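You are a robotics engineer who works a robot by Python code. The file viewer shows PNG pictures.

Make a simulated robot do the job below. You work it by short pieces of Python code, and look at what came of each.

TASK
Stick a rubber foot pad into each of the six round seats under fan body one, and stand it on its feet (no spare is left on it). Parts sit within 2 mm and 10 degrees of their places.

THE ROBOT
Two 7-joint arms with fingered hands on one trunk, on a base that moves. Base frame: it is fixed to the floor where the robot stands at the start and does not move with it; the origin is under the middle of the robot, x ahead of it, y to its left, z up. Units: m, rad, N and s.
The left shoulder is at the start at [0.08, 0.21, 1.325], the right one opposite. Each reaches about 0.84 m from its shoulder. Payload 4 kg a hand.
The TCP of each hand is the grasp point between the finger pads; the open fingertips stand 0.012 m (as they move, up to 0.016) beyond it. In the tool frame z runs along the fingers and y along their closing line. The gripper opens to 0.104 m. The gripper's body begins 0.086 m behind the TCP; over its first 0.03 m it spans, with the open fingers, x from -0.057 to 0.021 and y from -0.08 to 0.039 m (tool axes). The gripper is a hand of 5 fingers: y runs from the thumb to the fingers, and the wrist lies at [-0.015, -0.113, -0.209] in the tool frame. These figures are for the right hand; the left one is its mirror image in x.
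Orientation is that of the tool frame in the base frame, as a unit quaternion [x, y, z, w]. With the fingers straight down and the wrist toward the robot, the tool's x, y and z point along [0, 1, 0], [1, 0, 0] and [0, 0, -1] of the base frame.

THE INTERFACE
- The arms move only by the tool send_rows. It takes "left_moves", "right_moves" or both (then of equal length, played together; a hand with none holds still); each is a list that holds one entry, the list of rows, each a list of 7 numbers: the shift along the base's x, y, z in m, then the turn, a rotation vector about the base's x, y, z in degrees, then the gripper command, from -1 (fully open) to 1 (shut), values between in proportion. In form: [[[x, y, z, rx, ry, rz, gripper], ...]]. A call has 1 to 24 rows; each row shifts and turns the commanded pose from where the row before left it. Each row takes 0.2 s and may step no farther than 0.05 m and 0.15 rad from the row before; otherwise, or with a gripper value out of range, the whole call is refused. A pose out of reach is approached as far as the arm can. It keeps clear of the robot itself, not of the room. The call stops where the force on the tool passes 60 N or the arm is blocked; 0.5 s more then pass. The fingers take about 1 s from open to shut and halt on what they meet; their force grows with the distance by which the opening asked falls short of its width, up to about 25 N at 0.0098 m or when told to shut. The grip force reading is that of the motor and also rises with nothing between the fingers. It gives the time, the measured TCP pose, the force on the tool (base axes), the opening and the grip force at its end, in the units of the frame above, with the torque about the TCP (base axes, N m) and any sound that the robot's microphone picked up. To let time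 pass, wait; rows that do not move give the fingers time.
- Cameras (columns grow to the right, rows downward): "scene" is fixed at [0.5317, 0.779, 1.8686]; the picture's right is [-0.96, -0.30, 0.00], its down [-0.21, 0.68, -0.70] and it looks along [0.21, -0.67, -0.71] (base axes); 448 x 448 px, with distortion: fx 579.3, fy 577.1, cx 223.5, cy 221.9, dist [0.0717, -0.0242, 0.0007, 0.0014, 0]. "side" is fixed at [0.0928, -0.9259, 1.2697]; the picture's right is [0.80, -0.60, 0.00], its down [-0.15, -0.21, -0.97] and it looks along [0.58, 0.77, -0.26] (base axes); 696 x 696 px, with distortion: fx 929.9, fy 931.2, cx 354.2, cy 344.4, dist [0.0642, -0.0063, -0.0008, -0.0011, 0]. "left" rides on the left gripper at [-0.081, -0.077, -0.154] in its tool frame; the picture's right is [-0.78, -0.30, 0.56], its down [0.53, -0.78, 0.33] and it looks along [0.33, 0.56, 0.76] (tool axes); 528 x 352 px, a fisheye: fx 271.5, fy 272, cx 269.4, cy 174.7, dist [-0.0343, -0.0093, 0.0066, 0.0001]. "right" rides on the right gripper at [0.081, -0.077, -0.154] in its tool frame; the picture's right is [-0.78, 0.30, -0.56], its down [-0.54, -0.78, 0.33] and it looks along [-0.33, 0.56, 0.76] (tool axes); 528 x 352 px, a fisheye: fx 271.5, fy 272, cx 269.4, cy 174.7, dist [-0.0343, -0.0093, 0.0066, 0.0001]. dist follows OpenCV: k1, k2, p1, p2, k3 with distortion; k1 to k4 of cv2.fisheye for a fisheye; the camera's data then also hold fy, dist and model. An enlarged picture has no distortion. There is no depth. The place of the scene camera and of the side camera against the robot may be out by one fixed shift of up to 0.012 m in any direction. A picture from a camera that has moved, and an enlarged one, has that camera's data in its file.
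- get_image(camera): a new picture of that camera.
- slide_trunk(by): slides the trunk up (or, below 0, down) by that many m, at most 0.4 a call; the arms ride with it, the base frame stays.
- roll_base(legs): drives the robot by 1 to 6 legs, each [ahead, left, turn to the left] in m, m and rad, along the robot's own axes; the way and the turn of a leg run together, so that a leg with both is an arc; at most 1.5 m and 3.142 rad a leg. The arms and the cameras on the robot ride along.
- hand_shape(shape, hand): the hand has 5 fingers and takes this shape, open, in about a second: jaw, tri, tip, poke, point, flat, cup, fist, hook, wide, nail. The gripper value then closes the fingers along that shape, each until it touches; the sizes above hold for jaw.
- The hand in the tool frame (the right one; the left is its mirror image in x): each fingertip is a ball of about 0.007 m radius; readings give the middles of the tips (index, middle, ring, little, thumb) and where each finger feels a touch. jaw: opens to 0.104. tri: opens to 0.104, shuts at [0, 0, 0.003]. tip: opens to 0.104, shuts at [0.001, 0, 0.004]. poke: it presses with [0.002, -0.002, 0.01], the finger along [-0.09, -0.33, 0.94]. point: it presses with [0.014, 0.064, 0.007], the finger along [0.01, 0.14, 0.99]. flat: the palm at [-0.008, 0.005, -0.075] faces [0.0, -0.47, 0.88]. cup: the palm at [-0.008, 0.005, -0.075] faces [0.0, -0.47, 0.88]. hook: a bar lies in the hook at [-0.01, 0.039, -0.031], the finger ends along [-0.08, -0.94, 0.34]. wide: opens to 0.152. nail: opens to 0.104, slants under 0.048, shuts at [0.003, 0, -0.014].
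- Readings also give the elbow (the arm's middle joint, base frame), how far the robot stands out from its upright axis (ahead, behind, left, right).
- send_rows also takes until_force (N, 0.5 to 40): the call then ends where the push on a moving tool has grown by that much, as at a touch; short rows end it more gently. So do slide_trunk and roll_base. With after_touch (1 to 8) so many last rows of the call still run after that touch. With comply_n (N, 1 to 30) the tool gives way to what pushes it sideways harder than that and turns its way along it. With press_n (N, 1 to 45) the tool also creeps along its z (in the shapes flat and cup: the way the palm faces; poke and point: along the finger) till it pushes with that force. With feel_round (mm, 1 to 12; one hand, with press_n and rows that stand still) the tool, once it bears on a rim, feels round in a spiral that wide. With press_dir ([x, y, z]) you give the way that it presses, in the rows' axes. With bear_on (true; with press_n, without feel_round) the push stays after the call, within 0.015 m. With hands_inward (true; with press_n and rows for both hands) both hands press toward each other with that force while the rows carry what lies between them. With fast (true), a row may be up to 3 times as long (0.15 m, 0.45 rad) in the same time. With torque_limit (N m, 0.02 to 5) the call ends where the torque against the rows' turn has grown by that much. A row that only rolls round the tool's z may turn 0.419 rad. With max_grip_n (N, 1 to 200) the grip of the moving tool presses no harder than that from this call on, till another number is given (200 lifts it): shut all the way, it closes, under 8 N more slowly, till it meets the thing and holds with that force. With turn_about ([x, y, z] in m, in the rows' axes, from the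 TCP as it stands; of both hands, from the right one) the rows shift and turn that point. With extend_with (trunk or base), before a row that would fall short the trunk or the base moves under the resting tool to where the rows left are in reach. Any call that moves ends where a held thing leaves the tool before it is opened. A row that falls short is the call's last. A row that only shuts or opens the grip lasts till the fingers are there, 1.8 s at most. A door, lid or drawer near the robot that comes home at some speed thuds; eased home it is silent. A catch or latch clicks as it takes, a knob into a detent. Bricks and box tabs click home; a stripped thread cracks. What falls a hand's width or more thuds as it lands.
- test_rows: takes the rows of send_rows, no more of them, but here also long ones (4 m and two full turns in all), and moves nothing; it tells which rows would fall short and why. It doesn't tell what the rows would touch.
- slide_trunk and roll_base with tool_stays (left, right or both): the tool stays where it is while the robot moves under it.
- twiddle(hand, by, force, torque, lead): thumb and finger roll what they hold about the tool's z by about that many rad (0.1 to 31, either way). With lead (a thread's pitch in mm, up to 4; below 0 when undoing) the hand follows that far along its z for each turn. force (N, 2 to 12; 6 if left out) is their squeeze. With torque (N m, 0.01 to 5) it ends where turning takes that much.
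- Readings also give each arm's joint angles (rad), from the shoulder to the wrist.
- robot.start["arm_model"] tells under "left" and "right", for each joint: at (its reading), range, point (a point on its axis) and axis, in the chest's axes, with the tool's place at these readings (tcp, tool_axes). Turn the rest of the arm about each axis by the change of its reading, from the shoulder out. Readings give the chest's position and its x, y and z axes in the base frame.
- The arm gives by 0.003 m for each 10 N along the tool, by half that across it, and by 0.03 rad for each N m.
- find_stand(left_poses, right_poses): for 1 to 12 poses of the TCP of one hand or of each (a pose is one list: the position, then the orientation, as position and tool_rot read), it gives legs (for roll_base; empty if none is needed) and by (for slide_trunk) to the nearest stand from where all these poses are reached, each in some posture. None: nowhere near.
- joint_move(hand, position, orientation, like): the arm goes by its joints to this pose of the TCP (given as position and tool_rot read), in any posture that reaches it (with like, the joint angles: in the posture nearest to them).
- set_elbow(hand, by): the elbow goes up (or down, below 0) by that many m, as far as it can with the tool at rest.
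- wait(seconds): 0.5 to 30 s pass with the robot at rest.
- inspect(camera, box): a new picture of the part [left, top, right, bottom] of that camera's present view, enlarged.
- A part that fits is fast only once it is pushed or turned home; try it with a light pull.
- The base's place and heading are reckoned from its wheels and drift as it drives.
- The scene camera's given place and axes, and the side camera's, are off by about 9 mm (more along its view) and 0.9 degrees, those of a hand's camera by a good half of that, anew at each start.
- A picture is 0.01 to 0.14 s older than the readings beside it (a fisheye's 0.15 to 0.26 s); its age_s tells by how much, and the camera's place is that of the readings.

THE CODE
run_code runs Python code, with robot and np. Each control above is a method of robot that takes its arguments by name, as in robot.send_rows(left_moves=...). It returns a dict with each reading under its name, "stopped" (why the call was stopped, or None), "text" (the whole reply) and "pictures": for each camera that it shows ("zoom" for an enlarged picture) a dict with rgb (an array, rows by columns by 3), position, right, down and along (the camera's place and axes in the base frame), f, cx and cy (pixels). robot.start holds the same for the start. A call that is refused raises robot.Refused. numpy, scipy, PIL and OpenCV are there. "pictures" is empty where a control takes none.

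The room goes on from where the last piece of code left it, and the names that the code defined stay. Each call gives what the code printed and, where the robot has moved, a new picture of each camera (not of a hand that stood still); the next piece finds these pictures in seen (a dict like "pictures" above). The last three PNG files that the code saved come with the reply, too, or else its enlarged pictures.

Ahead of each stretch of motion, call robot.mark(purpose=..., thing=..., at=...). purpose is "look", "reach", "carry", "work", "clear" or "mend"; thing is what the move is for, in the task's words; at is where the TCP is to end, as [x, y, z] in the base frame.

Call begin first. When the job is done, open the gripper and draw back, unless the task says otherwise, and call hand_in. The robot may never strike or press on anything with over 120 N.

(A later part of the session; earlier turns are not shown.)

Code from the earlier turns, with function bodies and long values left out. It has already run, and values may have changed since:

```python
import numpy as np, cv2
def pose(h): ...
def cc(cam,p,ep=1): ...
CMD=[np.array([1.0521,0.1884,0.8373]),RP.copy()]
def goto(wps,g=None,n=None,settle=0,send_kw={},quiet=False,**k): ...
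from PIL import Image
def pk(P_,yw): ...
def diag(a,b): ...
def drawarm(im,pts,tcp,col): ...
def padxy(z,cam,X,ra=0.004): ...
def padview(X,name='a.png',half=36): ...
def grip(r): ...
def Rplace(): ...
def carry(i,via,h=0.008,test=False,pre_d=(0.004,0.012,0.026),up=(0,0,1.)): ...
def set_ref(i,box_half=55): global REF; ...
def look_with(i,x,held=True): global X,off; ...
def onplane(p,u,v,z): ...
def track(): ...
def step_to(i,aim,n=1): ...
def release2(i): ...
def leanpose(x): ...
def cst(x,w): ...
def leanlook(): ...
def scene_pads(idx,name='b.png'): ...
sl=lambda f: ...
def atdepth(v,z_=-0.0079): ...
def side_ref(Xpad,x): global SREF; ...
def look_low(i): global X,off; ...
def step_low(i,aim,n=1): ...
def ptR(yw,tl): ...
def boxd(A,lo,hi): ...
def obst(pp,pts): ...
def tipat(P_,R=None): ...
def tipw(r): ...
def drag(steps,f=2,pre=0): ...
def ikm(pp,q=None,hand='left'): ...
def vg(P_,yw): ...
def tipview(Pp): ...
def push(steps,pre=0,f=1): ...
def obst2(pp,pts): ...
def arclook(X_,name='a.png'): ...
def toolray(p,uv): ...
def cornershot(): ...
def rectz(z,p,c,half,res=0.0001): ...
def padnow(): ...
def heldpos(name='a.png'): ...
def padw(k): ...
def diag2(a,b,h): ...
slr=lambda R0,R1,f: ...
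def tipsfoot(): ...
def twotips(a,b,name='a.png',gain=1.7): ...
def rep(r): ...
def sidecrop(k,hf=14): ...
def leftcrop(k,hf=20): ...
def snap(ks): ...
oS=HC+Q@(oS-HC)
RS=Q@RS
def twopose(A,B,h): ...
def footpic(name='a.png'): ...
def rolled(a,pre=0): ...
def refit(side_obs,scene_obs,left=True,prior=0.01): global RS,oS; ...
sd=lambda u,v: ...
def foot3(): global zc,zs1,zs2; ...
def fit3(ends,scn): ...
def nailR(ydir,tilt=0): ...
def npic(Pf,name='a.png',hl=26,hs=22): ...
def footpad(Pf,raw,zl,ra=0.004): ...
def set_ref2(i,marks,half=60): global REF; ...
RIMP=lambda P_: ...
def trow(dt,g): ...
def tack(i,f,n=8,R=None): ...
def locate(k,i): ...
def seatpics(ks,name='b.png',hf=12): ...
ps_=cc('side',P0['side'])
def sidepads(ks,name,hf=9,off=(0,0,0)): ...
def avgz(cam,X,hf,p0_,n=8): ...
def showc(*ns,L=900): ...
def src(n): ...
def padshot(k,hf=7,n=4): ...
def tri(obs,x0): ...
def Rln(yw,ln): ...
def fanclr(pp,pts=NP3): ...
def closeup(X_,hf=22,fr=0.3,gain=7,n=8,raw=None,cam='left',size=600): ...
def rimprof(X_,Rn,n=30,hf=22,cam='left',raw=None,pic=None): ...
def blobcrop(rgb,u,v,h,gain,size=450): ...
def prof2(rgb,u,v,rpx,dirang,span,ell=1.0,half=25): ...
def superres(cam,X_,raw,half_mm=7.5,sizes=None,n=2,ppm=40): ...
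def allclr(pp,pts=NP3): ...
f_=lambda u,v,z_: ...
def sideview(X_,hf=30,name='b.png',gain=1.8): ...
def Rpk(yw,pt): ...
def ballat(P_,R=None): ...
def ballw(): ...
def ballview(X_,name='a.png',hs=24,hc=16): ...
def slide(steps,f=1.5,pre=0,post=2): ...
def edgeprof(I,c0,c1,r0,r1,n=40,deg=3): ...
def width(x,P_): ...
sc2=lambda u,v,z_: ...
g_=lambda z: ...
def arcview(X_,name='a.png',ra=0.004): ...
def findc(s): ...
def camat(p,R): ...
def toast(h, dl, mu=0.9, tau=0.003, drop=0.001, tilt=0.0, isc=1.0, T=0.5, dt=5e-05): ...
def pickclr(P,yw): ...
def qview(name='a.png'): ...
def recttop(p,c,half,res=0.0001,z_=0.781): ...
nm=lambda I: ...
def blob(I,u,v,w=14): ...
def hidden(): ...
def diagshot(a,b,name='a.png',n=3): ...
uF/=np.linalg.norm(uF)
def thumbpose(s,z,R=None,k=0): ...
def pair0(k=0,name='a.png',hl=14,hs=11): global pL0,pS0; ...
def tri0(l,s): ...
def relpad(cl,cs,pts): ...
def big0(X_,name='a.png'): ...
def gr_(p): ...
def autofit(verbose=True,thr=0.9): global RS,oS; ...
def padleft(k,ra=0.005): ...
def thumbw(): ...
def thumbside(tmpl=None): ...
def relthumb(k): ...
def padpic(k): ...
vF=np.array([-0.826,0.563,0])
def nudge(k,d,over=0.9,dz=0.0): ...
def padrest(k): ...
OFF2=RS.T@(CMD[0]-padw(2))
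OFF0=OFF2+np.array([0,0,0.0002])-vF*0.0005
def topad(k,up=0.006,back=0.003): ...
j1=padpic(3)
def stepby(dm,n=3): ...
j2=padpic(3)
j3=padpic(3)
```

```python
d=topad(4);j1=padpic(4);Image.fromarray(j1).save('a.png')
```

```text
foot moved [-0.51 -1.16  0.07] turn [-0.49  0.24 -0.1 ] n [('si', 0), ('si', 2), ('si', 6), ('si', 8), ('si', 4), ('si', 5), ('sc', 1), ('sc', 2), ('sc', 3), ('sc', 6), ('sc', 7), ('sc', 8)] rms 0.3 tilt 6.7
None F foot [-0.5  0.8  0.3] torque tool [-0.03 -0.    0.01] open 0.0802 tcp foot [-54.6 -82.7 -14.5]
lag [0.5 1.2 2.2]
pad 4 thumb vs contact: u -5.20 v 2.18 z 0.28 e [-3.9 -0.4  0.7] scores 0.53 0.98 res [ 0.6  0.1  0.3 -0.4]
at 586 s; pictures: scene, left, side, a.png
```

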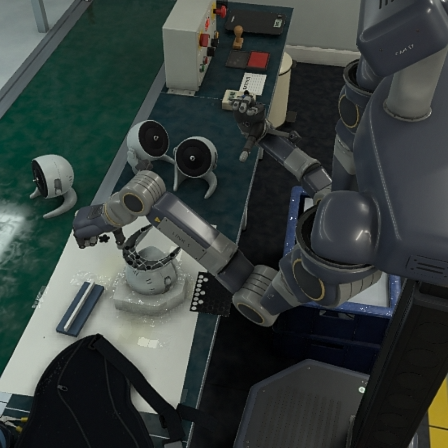

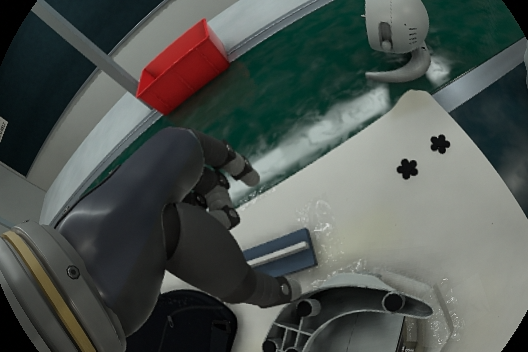

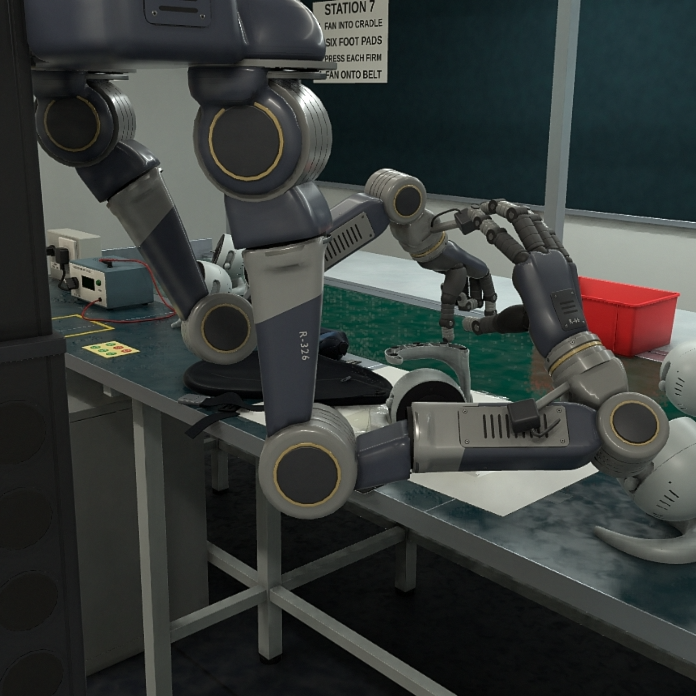

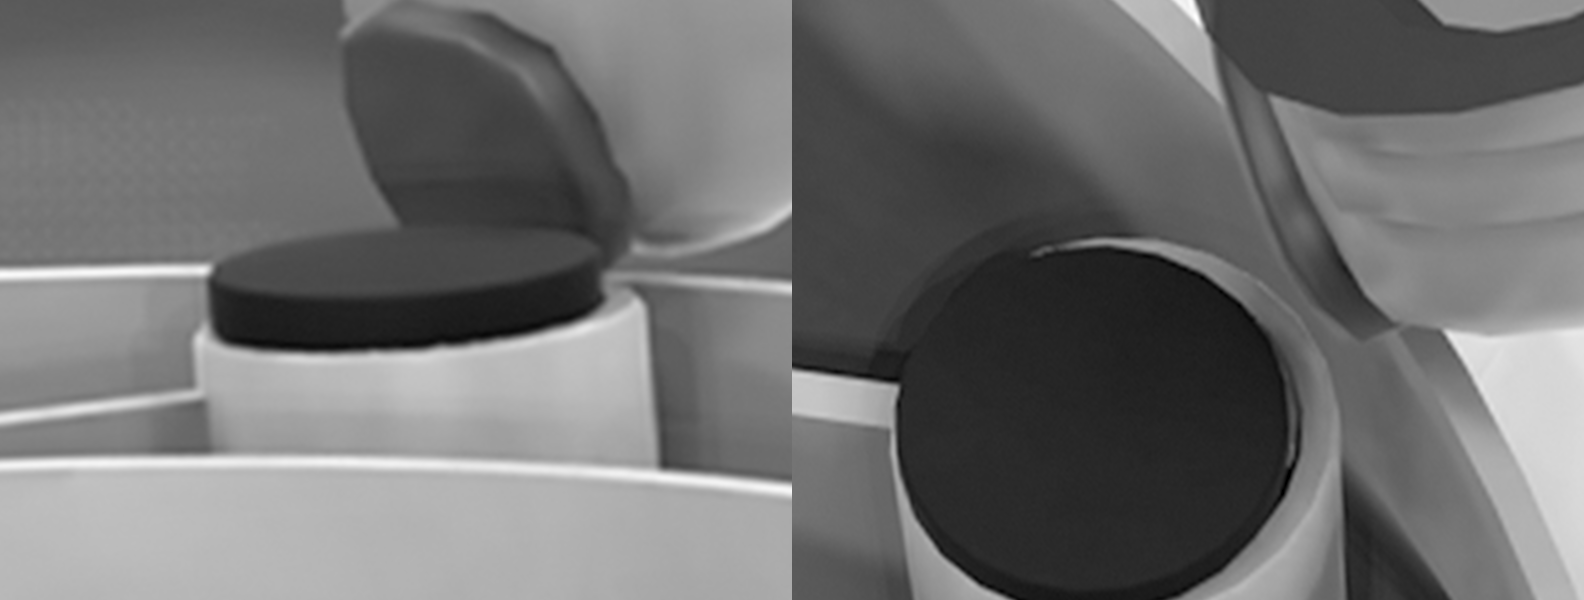

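```python
robot.mark(purpose='work',thing='rubber foot pad in seat 4 (try whether it is fast)',at=[float(a) for a in CMD[0]+RS@uF*0.0036])
r=goto([(CMD[0]+RS@(uF*1.0-vF*0.6+[0,0,-0.7])*1e-3,CMD[1]),(CMD[0]+RS@(uF*3.6-vF*1.0+[0,0,-0.7])*1e-3,CMD[1])],n=4,settle=1,quiet=True);autofit();rep(r)
d=relthumb(4);j2=padpic(4);Image.fromarray(np.vstack([j1,j2])).save('a.png')
```

```text
foot moved [ 0.36  0.22 -0.  ] turn [ 0.09 -0.16  0.01] n [('si', 0), ('si', 2), ('si', 6), ('si', 8), ('si', 4), ('si', 5), ('sc', 1), ('sc', 2), ('sc', 3), ('sc', 6), ('sc', 7), ('sc', 8)] rms 0.26 tilt 6.6
None F foot [ 0.5 -0.3  0.5] torque tool [ 0.03 -0.02  0.01] open 0.0802 tcp foot [-51.6 -80.8 -15.3]
pad 4 thumb vs contact: u 1.71 v -2.94 z -2.52 e [ 1.2  0.5 -1.2] scores 0.59 0.98 res [-0.2 -0.  -0.1  0.1]
at 587 s; pictures: scene, side, a.png
```

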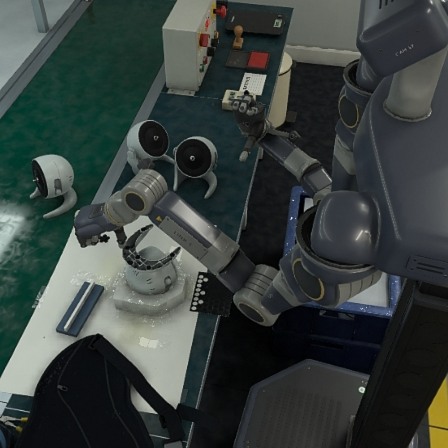

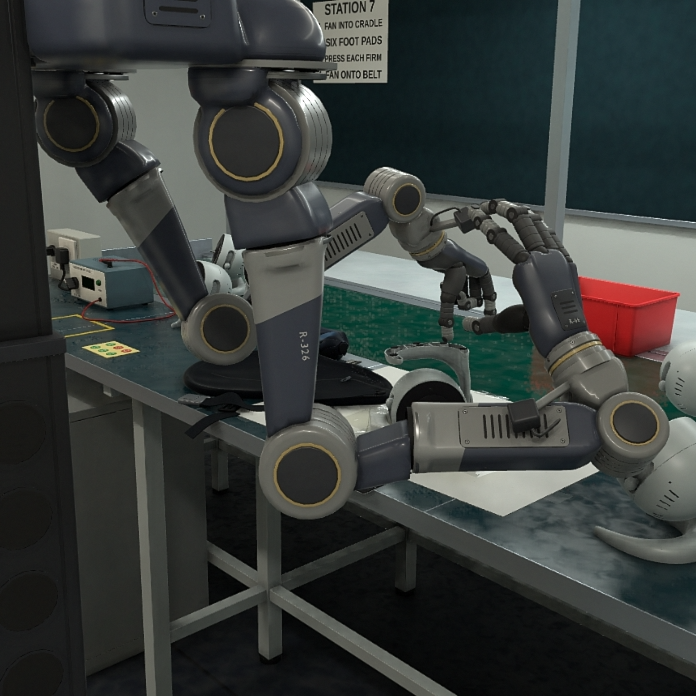

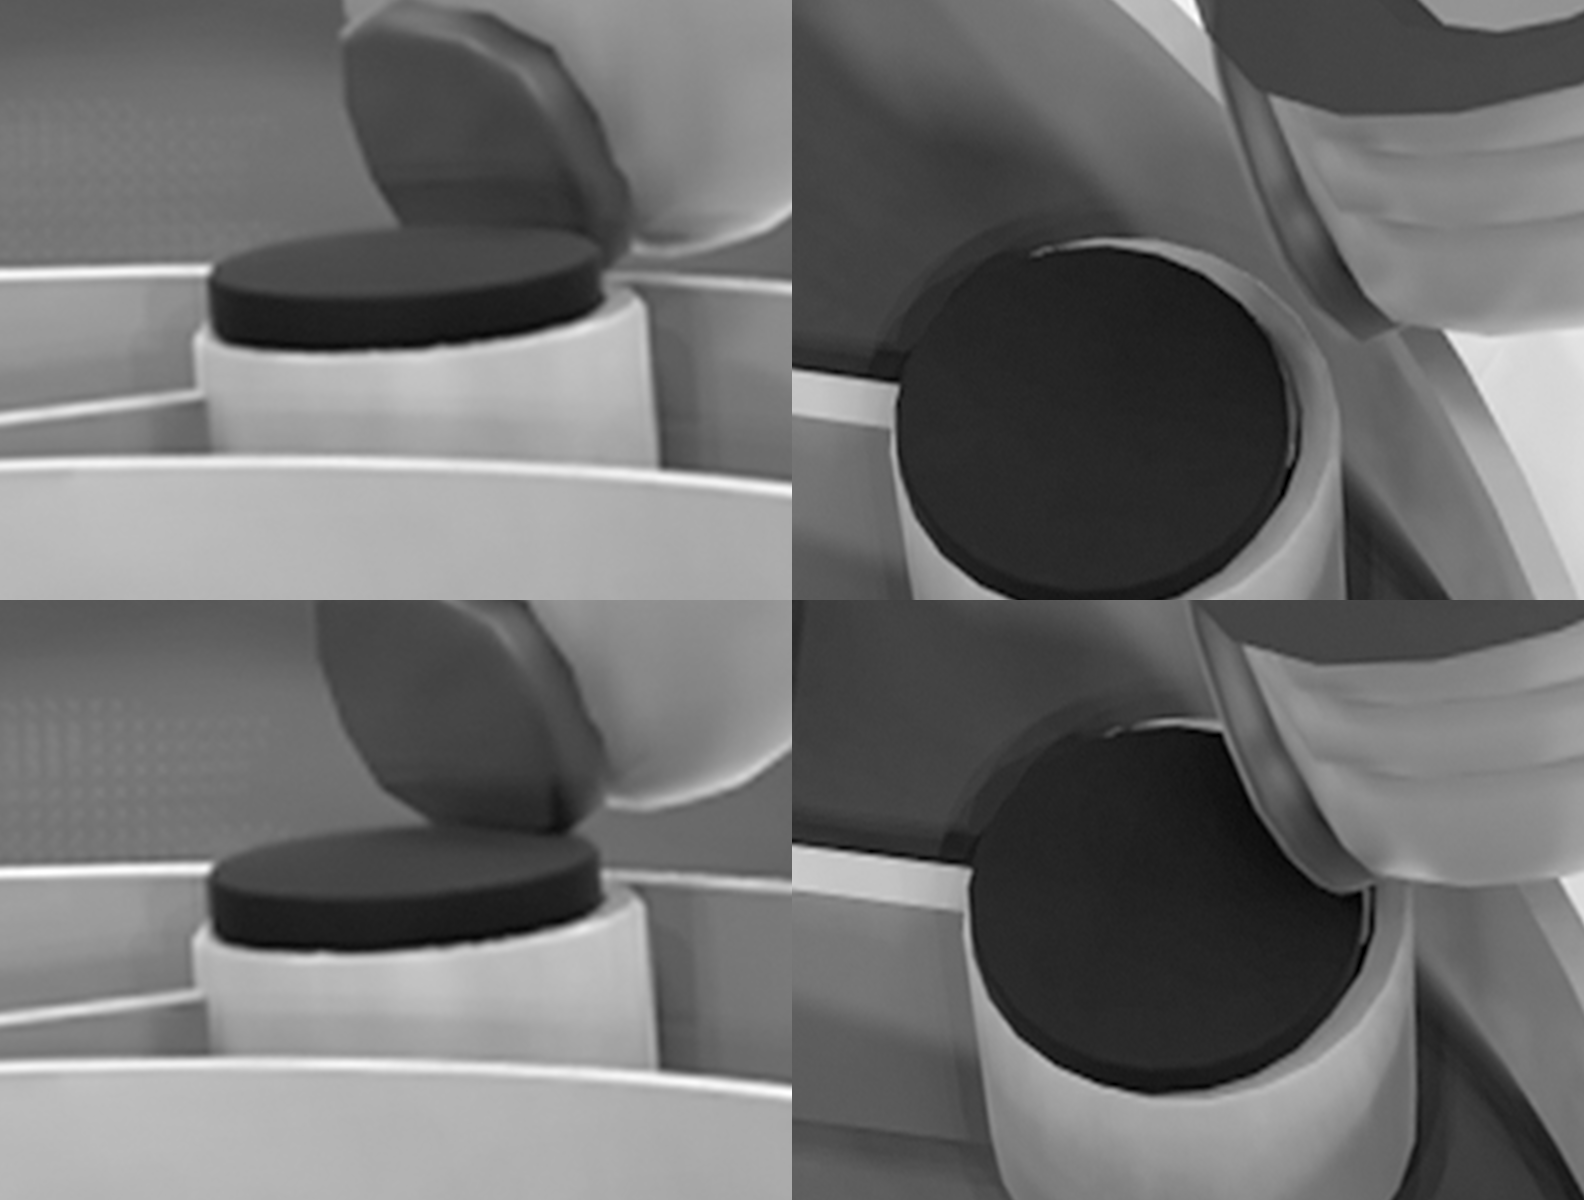

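```python
d=topad(5);j1=padpic(5);Image.fromarray(j1).save('a.png')
```

```text
foot moved [-0.38 -0.21 -0.  ] turn [-0.12  0.19  0.06] n [('si', 0), ('si', 2), ('si', 6), ('si', 4), ('si', 5), ('sc', 1), ('sc', 2), ('sc', 3), ('sc', 6), ('sc', 7), ('sc', 8)] rms 0.24 tilt 6.7
None F foot [ 0.2 -0.6 -0.3] torque tool [-0.01  0.01 -0.03] open 0.075 tcp foot [ -0.2 -97.9 -14.9]
lag [-2.2  0.   1.5]
pad 5 thumb vs contact: u -5.85 v 18.00 z 16.97 e [-13.2   9.4  17.9] scores 0.94 0.7 res [ 37.6   7.8  17.4 -23.9]
at 590 s; pictures: scene, left, side, a.png
```

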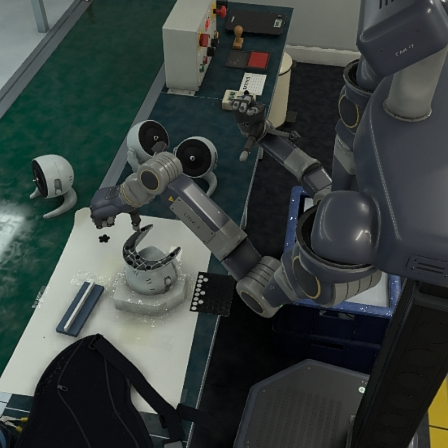

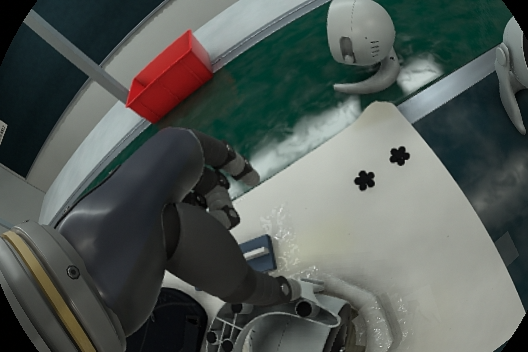

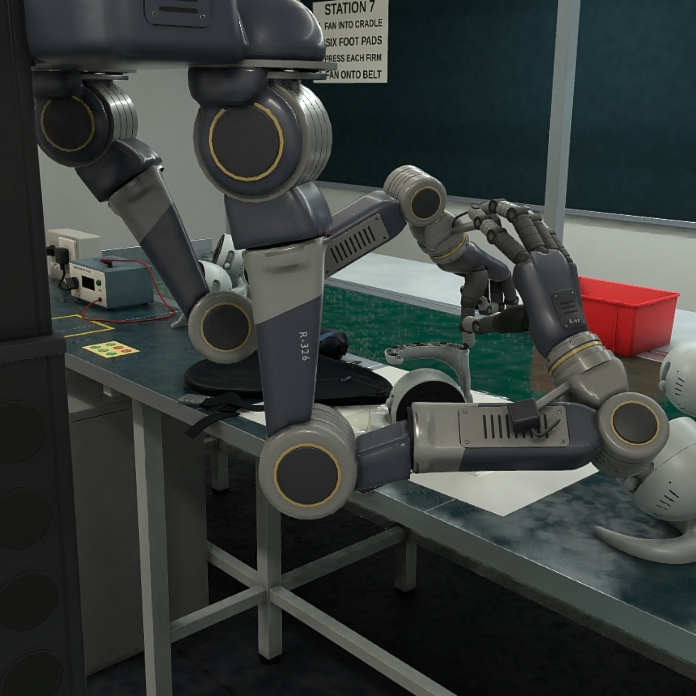

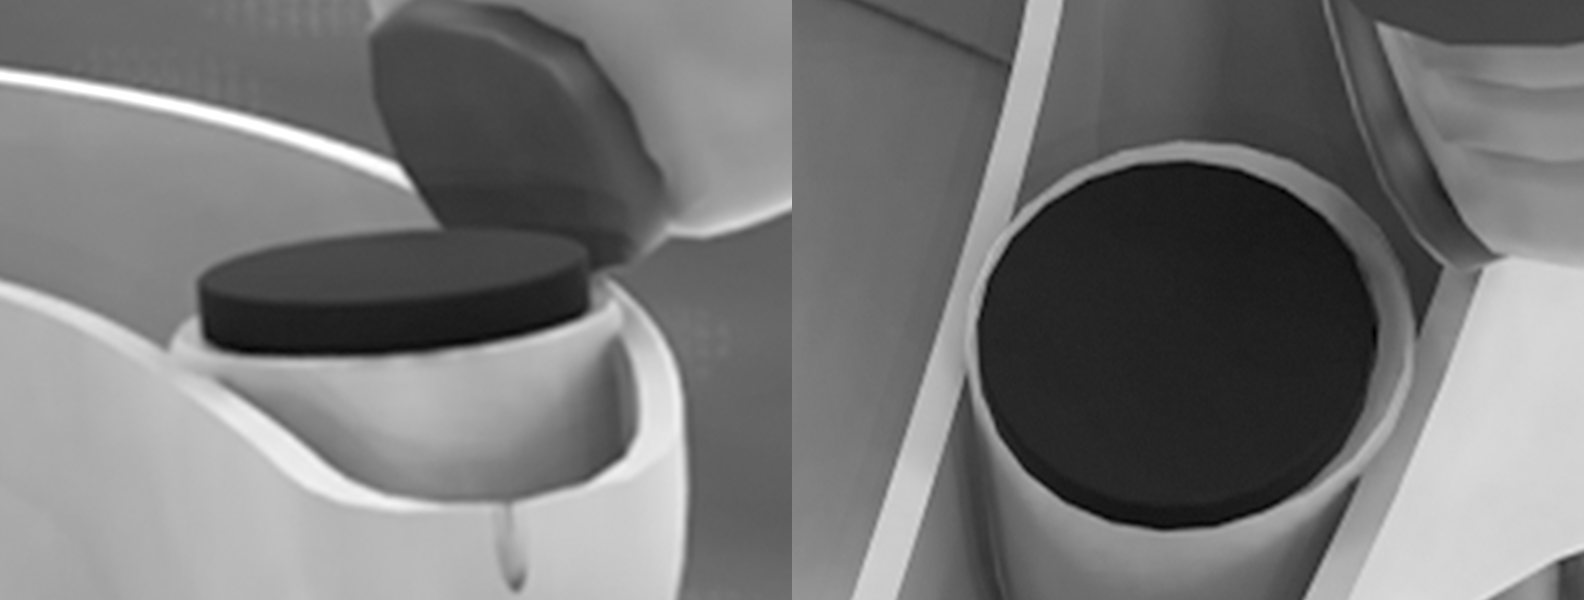

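```python
robot.mark(purpose='work',thing='rubber foot pad in seat 5 (try whether it is fast)',at=[float(a) for a in CMD[0]+RS@uF*0.0036])
stepby(uF*3.5-vF*0.2+[0,0,-0.3],n=4);j2=padpic(5);Image.fromarray(np.vstack([j1,j2])).save('a.png')
```

```text
foot moved [0.77 0.11 0.02] turn [ 0.03 -0.35  0.22] n [('si', 0), ('si', 2), ('si', 6), ('si', 8), ('si', 4), ('si', 5), ('sc', 1), ('sc', 2), ('sc', 3), ('sc', 6), ('sc', 7), ('sc', 8)] rms 0.18 tilt 6.4
None F foot [ 0.1  0.8 -0. ] torque tool [-0.01 -0.01 -0.01] open 0.0759 tcp foot [  3.2 -95.5 -14.4]
lag [ 0.3 -0.2  2.2]
at 591 s; pictures: scene, left, side, a.png
```

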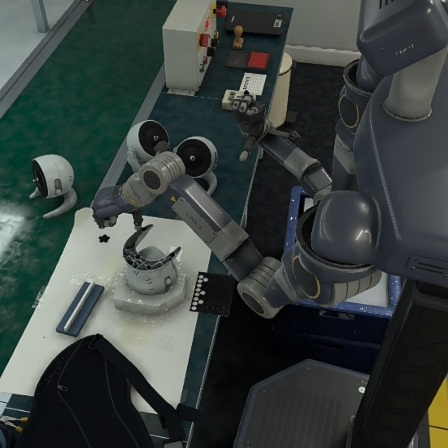

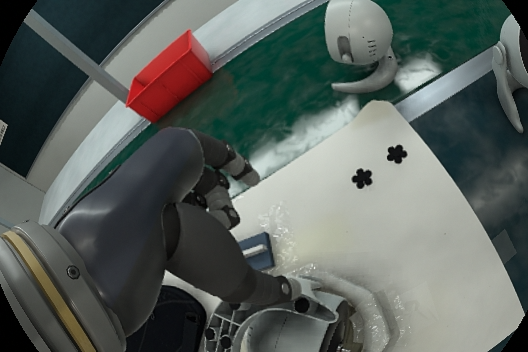

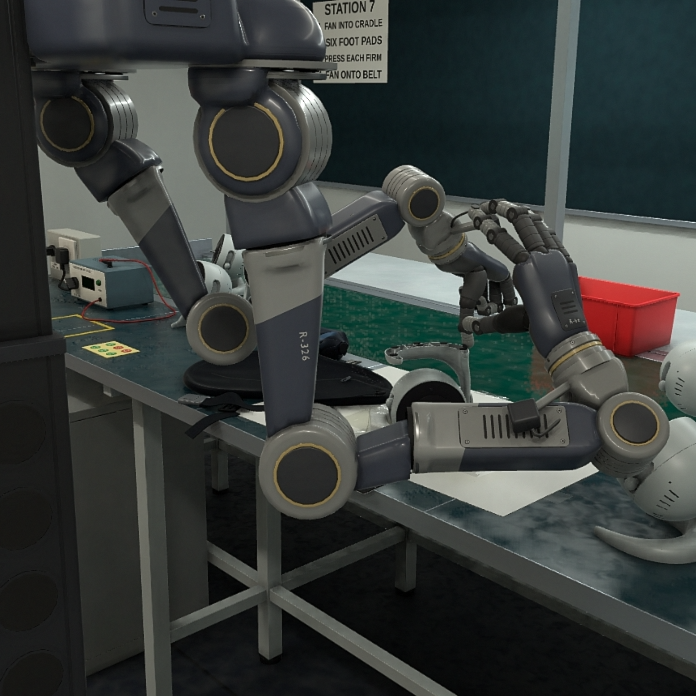

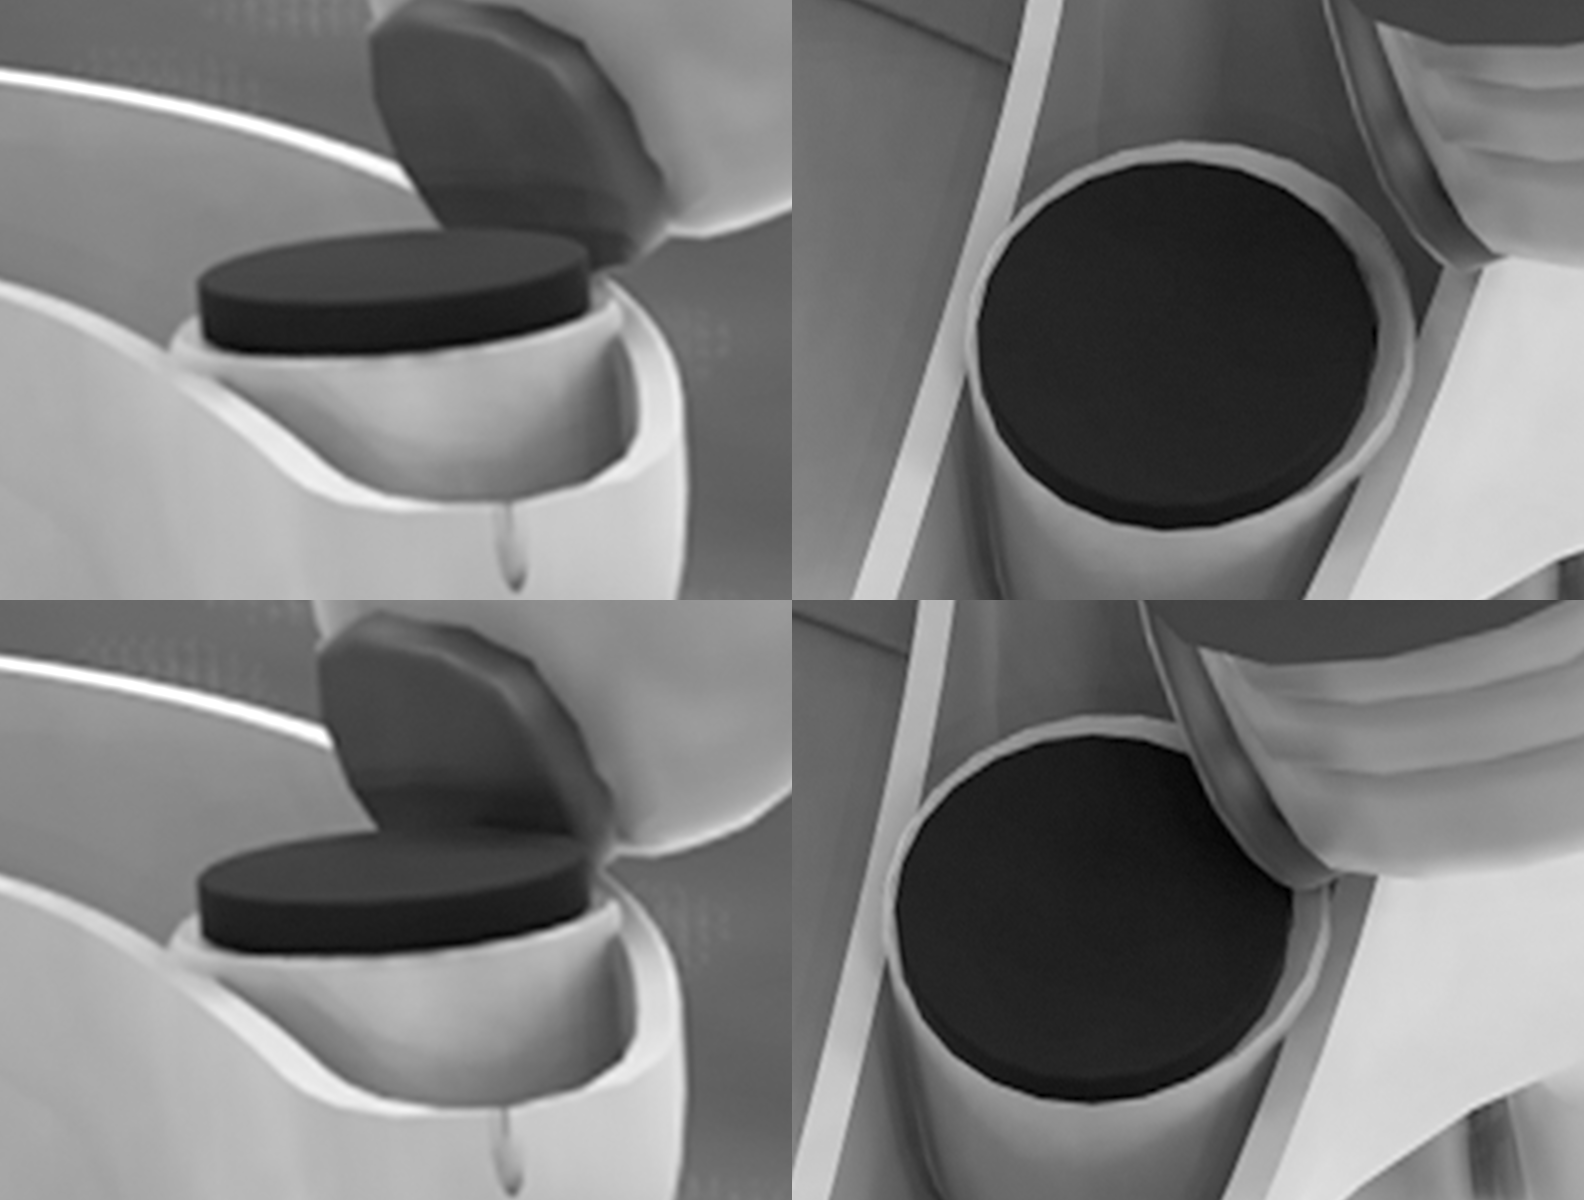

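```python
stepby(uF*0.6+[0,0,-0.8],n=2);j3=padpic(5);Image.fromarray(np.vstack([j2,j3])).save('a.png')
```

```text
foot moved [-0.89 -0.16 -0.02] turn [-0.08  0.42  0.21] n [('si', 0), ('si', 2), ('si', 6), ('si', 4), ('si', 5), ('sc', 1), ('sc', 2), ('sc', 3), ('sc', 6), ('sc', 7), ('sc', 8)] rms 0.2 tilt 6.7
None F foot [ 0.5 -0.6  0.2] torque tool [ 0.01 -0.02 -0.  ] open 0.0749 tcp foot [  4.6 -93.  -15.3]
lag [0.6 1.7 2.3]
at 592 s; pictures: scene, side, a.png
```

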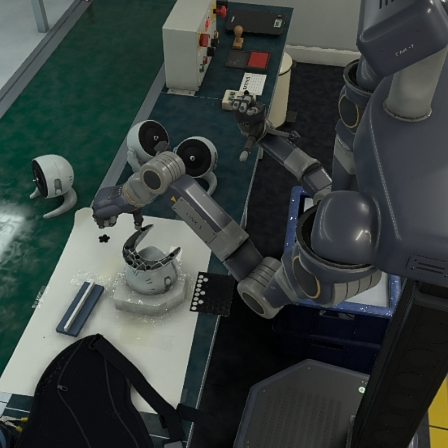

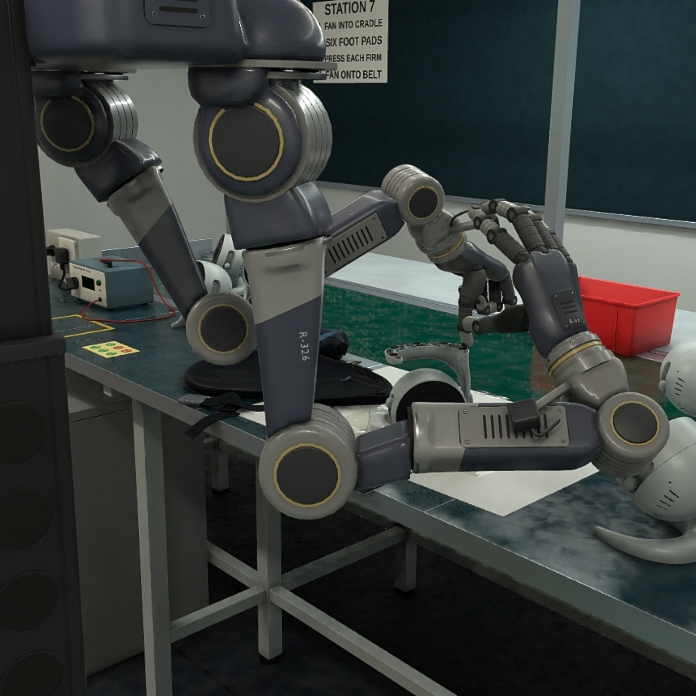

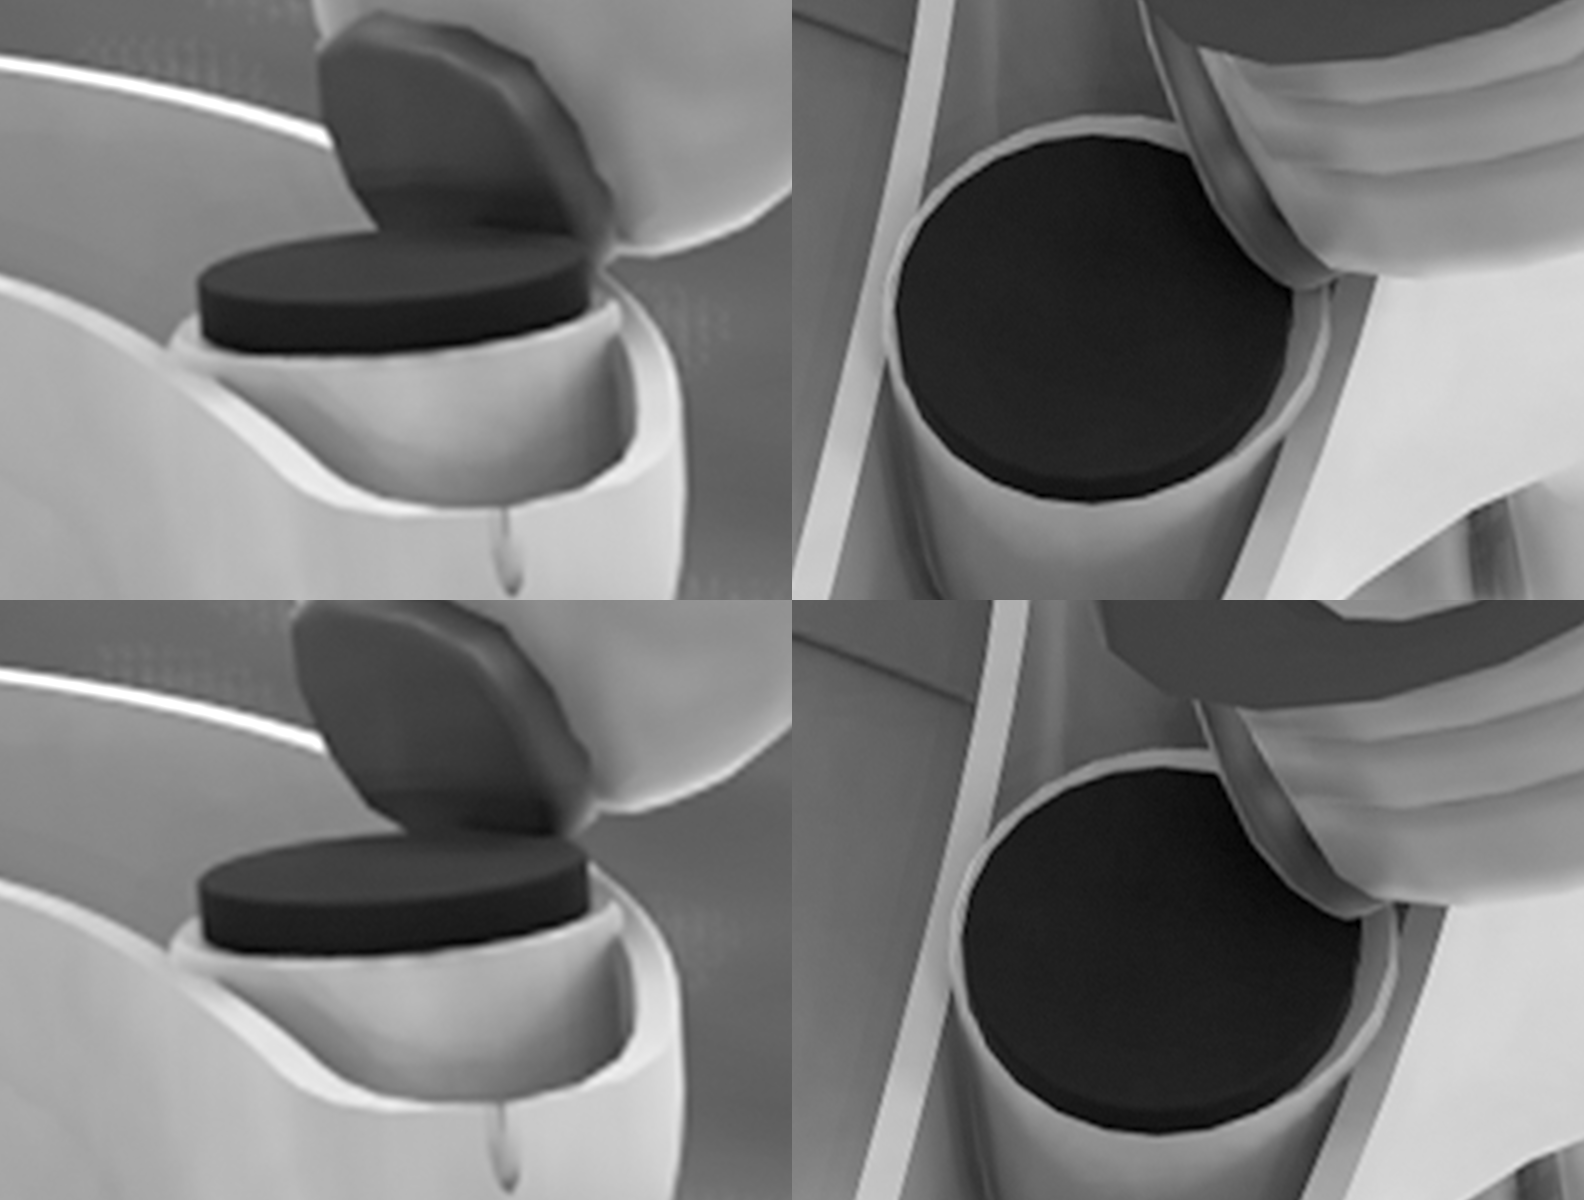

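```python
stepby(uF*0.8+[0,0,0.5],n=2);j4=padpic(5);Image.fromarray(np.vstack([j3,j4])).save('a.png')
```

```text
foot moved [ 1.55  0.94 -0.01] turn [ 0.38 -0.66  0.13] n [('si', 0), ('si', 2), ('si', 6), ('si', 8), ('si', 4), ('si', 5), ('sc', 1), ('sc', 2), ('sc', 3), ('sc', 6), ('sc', 7), ('sc', 8)] rms 0.37 tilt 6.4
None F foot [-0.4 -0.  -0.4] torque tool [ 0.06 -0.02 -0.02] open 0.0804 tcp foot [  3.5 -94.6 -14.7]
  touch foot [ 35.2 -52.8  -0.9]
lag [1.  0.4 1.8]
at 593 s; pictures: scene, left, side, a.png
```

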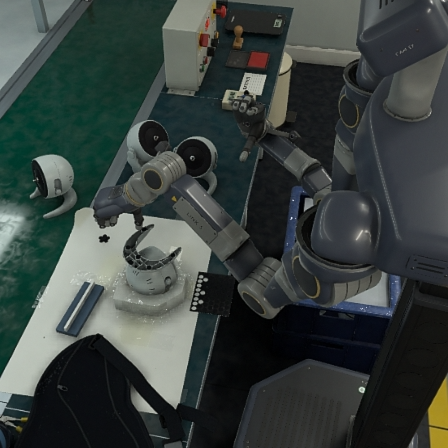

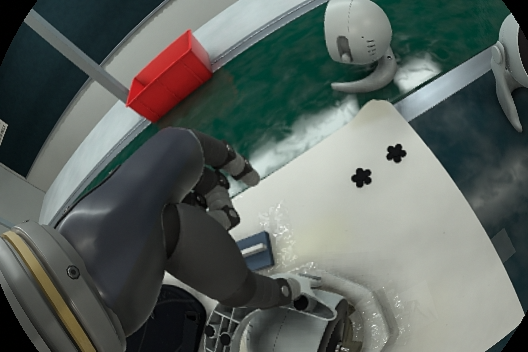

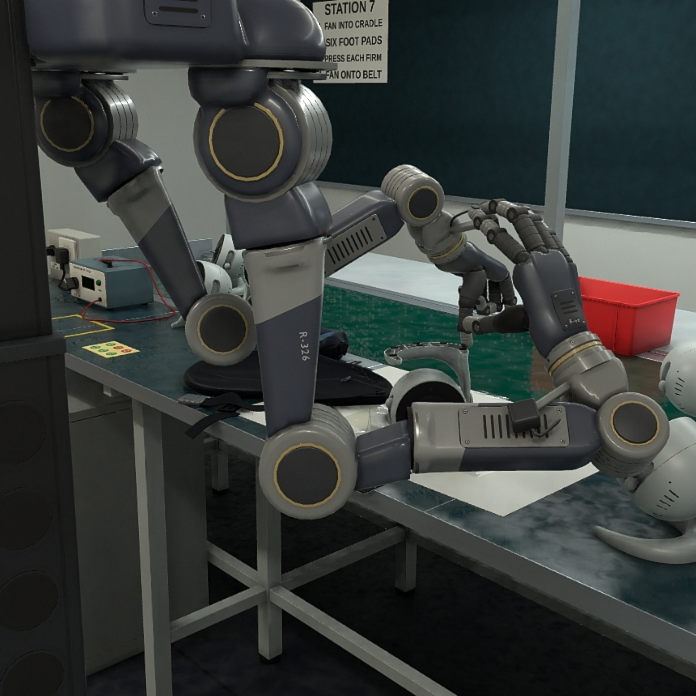

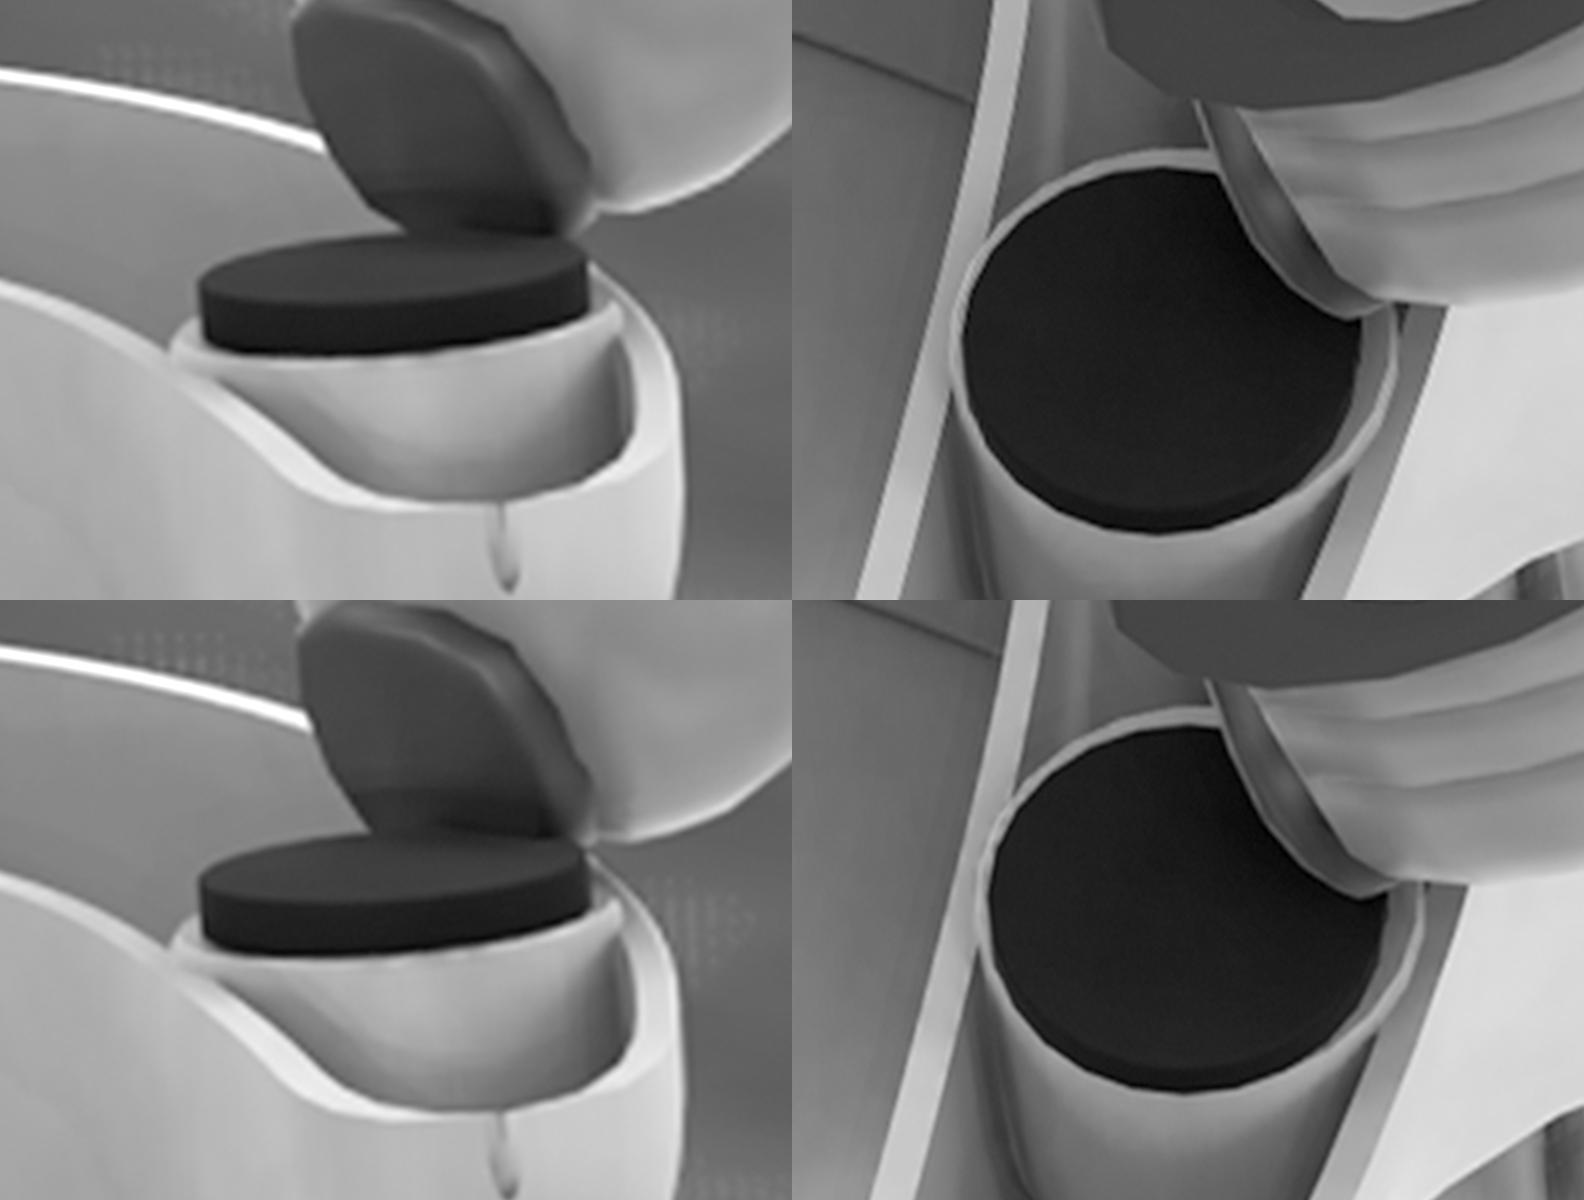

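```python
JREF=j4.copy()
def padcorner(im,left):
    g=cv2.GaussianBlur(im.astype(np.float32),(0,0),2)
    if left:
        T=cv2.GaussianBlur(JREF[:,792:].astype(np.float32),(0,0),2)[270:505,185:470];o=np.array([185,270])
    else:
        T=cv2.GaussianBlur(JREF[:,:792].astype(np.float32),(0,0),2)[262:368,185:600];o=np.array([185,262])
    f=lambda a:np.clip(a,45 if left else 70,75 if left else 100)
    M=cv2.matchTemplate(f(g),f(T),cv2.TM_CCOEFF_NORMED)
    if not left: M[:max(0,o[1]-40)]=-1;M[o[1]+40:]=-1;M[:,:o[0]-60]=-1;M[:,o[0]+60:]=-1
    iy,ix=np.unravel_index(M.argmax(),M.shape);return np.array([ix,iy])-o,M.max()
def thumbcorner(im,left):
    g=cv2.GaussianBlur(im.astype(np.float32),(0,0),1.5);R_=cv2.GaussianBlur((JREF[:,792:] if left else JREF[:,:792]).astype(np.float32),(0,0),1.5)
    (x0,x1,y0,y1)=(490,660,150,275) if left else (400,640,70,205)
    M=cv2.matchTemplate(g,R_[y0:y1,x0:x1],cv2.TM_CCOEFF_NORMED);iy,ix=np.unravel_index(M.argmax(),M.shape);return np.array([ix-x0,iy-y0]),M.max()
def finerel(j,k):
    X_=padw(k);A=[];b=[];sc=[]
    camL=cc('left',robot.get_image(camera='left')['pictures']['left'])['position']
    for left,C in((False,ps_['position']),(True,camL)):
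        im=j[:,792:] if left else j[:,:792];(p,s1),(t,s2)=padcorner(im,left),thumbcorner(im,left)
        d=X_-C;d/=np.linalg.norm(d);e1=np.cross(d,[0,0,1]);e1/=np.linalg.norm(e1);e2=np.cross(d,e1)
        A+=[RS.T@e1,RS.T@e2];b+=list((t-p)/36);sc+=[round(float(s1),2),round(float(s2),2)]
    x=np.linalg.lstsq(np.array(A),np.array(b),rcond=None)[0]
    print('u %.2f v %.2f z %.2f'%(x@uF,x@vF,x[2]),'res',np.round(np.array(A)@x-b,2),sc);return x
for j in(j1,j2,j3,j4): finerel(j,5)
OFF5=RS.T@(CMD[0]-padw(5));print(OFF5*1e3)
Image.fromarray(np.zeros((8,8),np.uint8)).save('a.png')
```

```text
u -4.13 v 0.83 z 0.74 res [ 0.2   0.04 -0.17 -0.1 ] [0.98, 0.98, 0.99, 0.87]
u -1.50 v 0.58 z 0.72 res [ 0.09  0.02 -0.08 -0.04] [0.99, 0.99, 0.99, 0.96]
u -0.50 v 0.33 z -0.31 res [ 0.1   0.02 -0.09 -0.05] [0.99, 0.99, 1.0, 1.0]
u 0.00 v 0.00 z 0.00 res [0. 0. 0. 0.] [1.0, 1.0, 1.0, 1.0]
[-32.5742 -46.1449 -15.4167]
at 593 s; pictures: a.png
```

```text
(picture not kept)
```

```python
OFF0=OFF5.copy()
def topad(k,up=0.006,back=0.0032):
    tgt=padrest(k)+RS@(OFF0-uF*back+[0,0,0.0]);R=CMD[1]
    w1=CMD[0]+RS@(-uF*0.0025+[0,0,-0.003]);w2=w1+(tgt-w1)*0.15-RS[:,2]*(up-0.003);w3=tgt+RS@(-uF*0.003+[0,0,-(up-0.002)]);w4=tgt+RS@(-uF*0.002+[0,0,-0.001])
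    robot.mark(purpose='reach',thing='rubber foot pad in seat %d'%k,at=[float(a) for a in tgt])
    r=goto([(w1,R),(w2,R),(w3,R),(w4,R)],v=0.012,quiet=True)
    r=goto([(tgt,R)],n=2,settle=1,quiet=True);autofit();rep(r);j=padpic(k);return j,finerel(j,k)
j1,d=topad(3);Image.fromarray(j1).save('a.png')
```

```text
foot moved [-1.64 -0.95  0.05] turn [-0.38  0.66 -0.07] n [('si', 0), ('si', 2), ('si', 6), ('si', 4), ('si', 5), ('sc', 1), ('sc', 2), ('sc', 6), ('sc', 7), ('sc', 8)] rms 2.42 tilt 6.7
None F foot [ 0.  -0.6  0. ] torque tool [ 0.03 -0.01  0.01] open 0.0763 tcp foot [-56.7 -48.7 -14.9]
u -5.13 v 2.43 z 0.22 res [ 0.21  0.04 -0.18 -0.1 ] [0.96, 0.95, 0.97, 0.91]
at 596 s; pictures: scene, left, side, a.png
```

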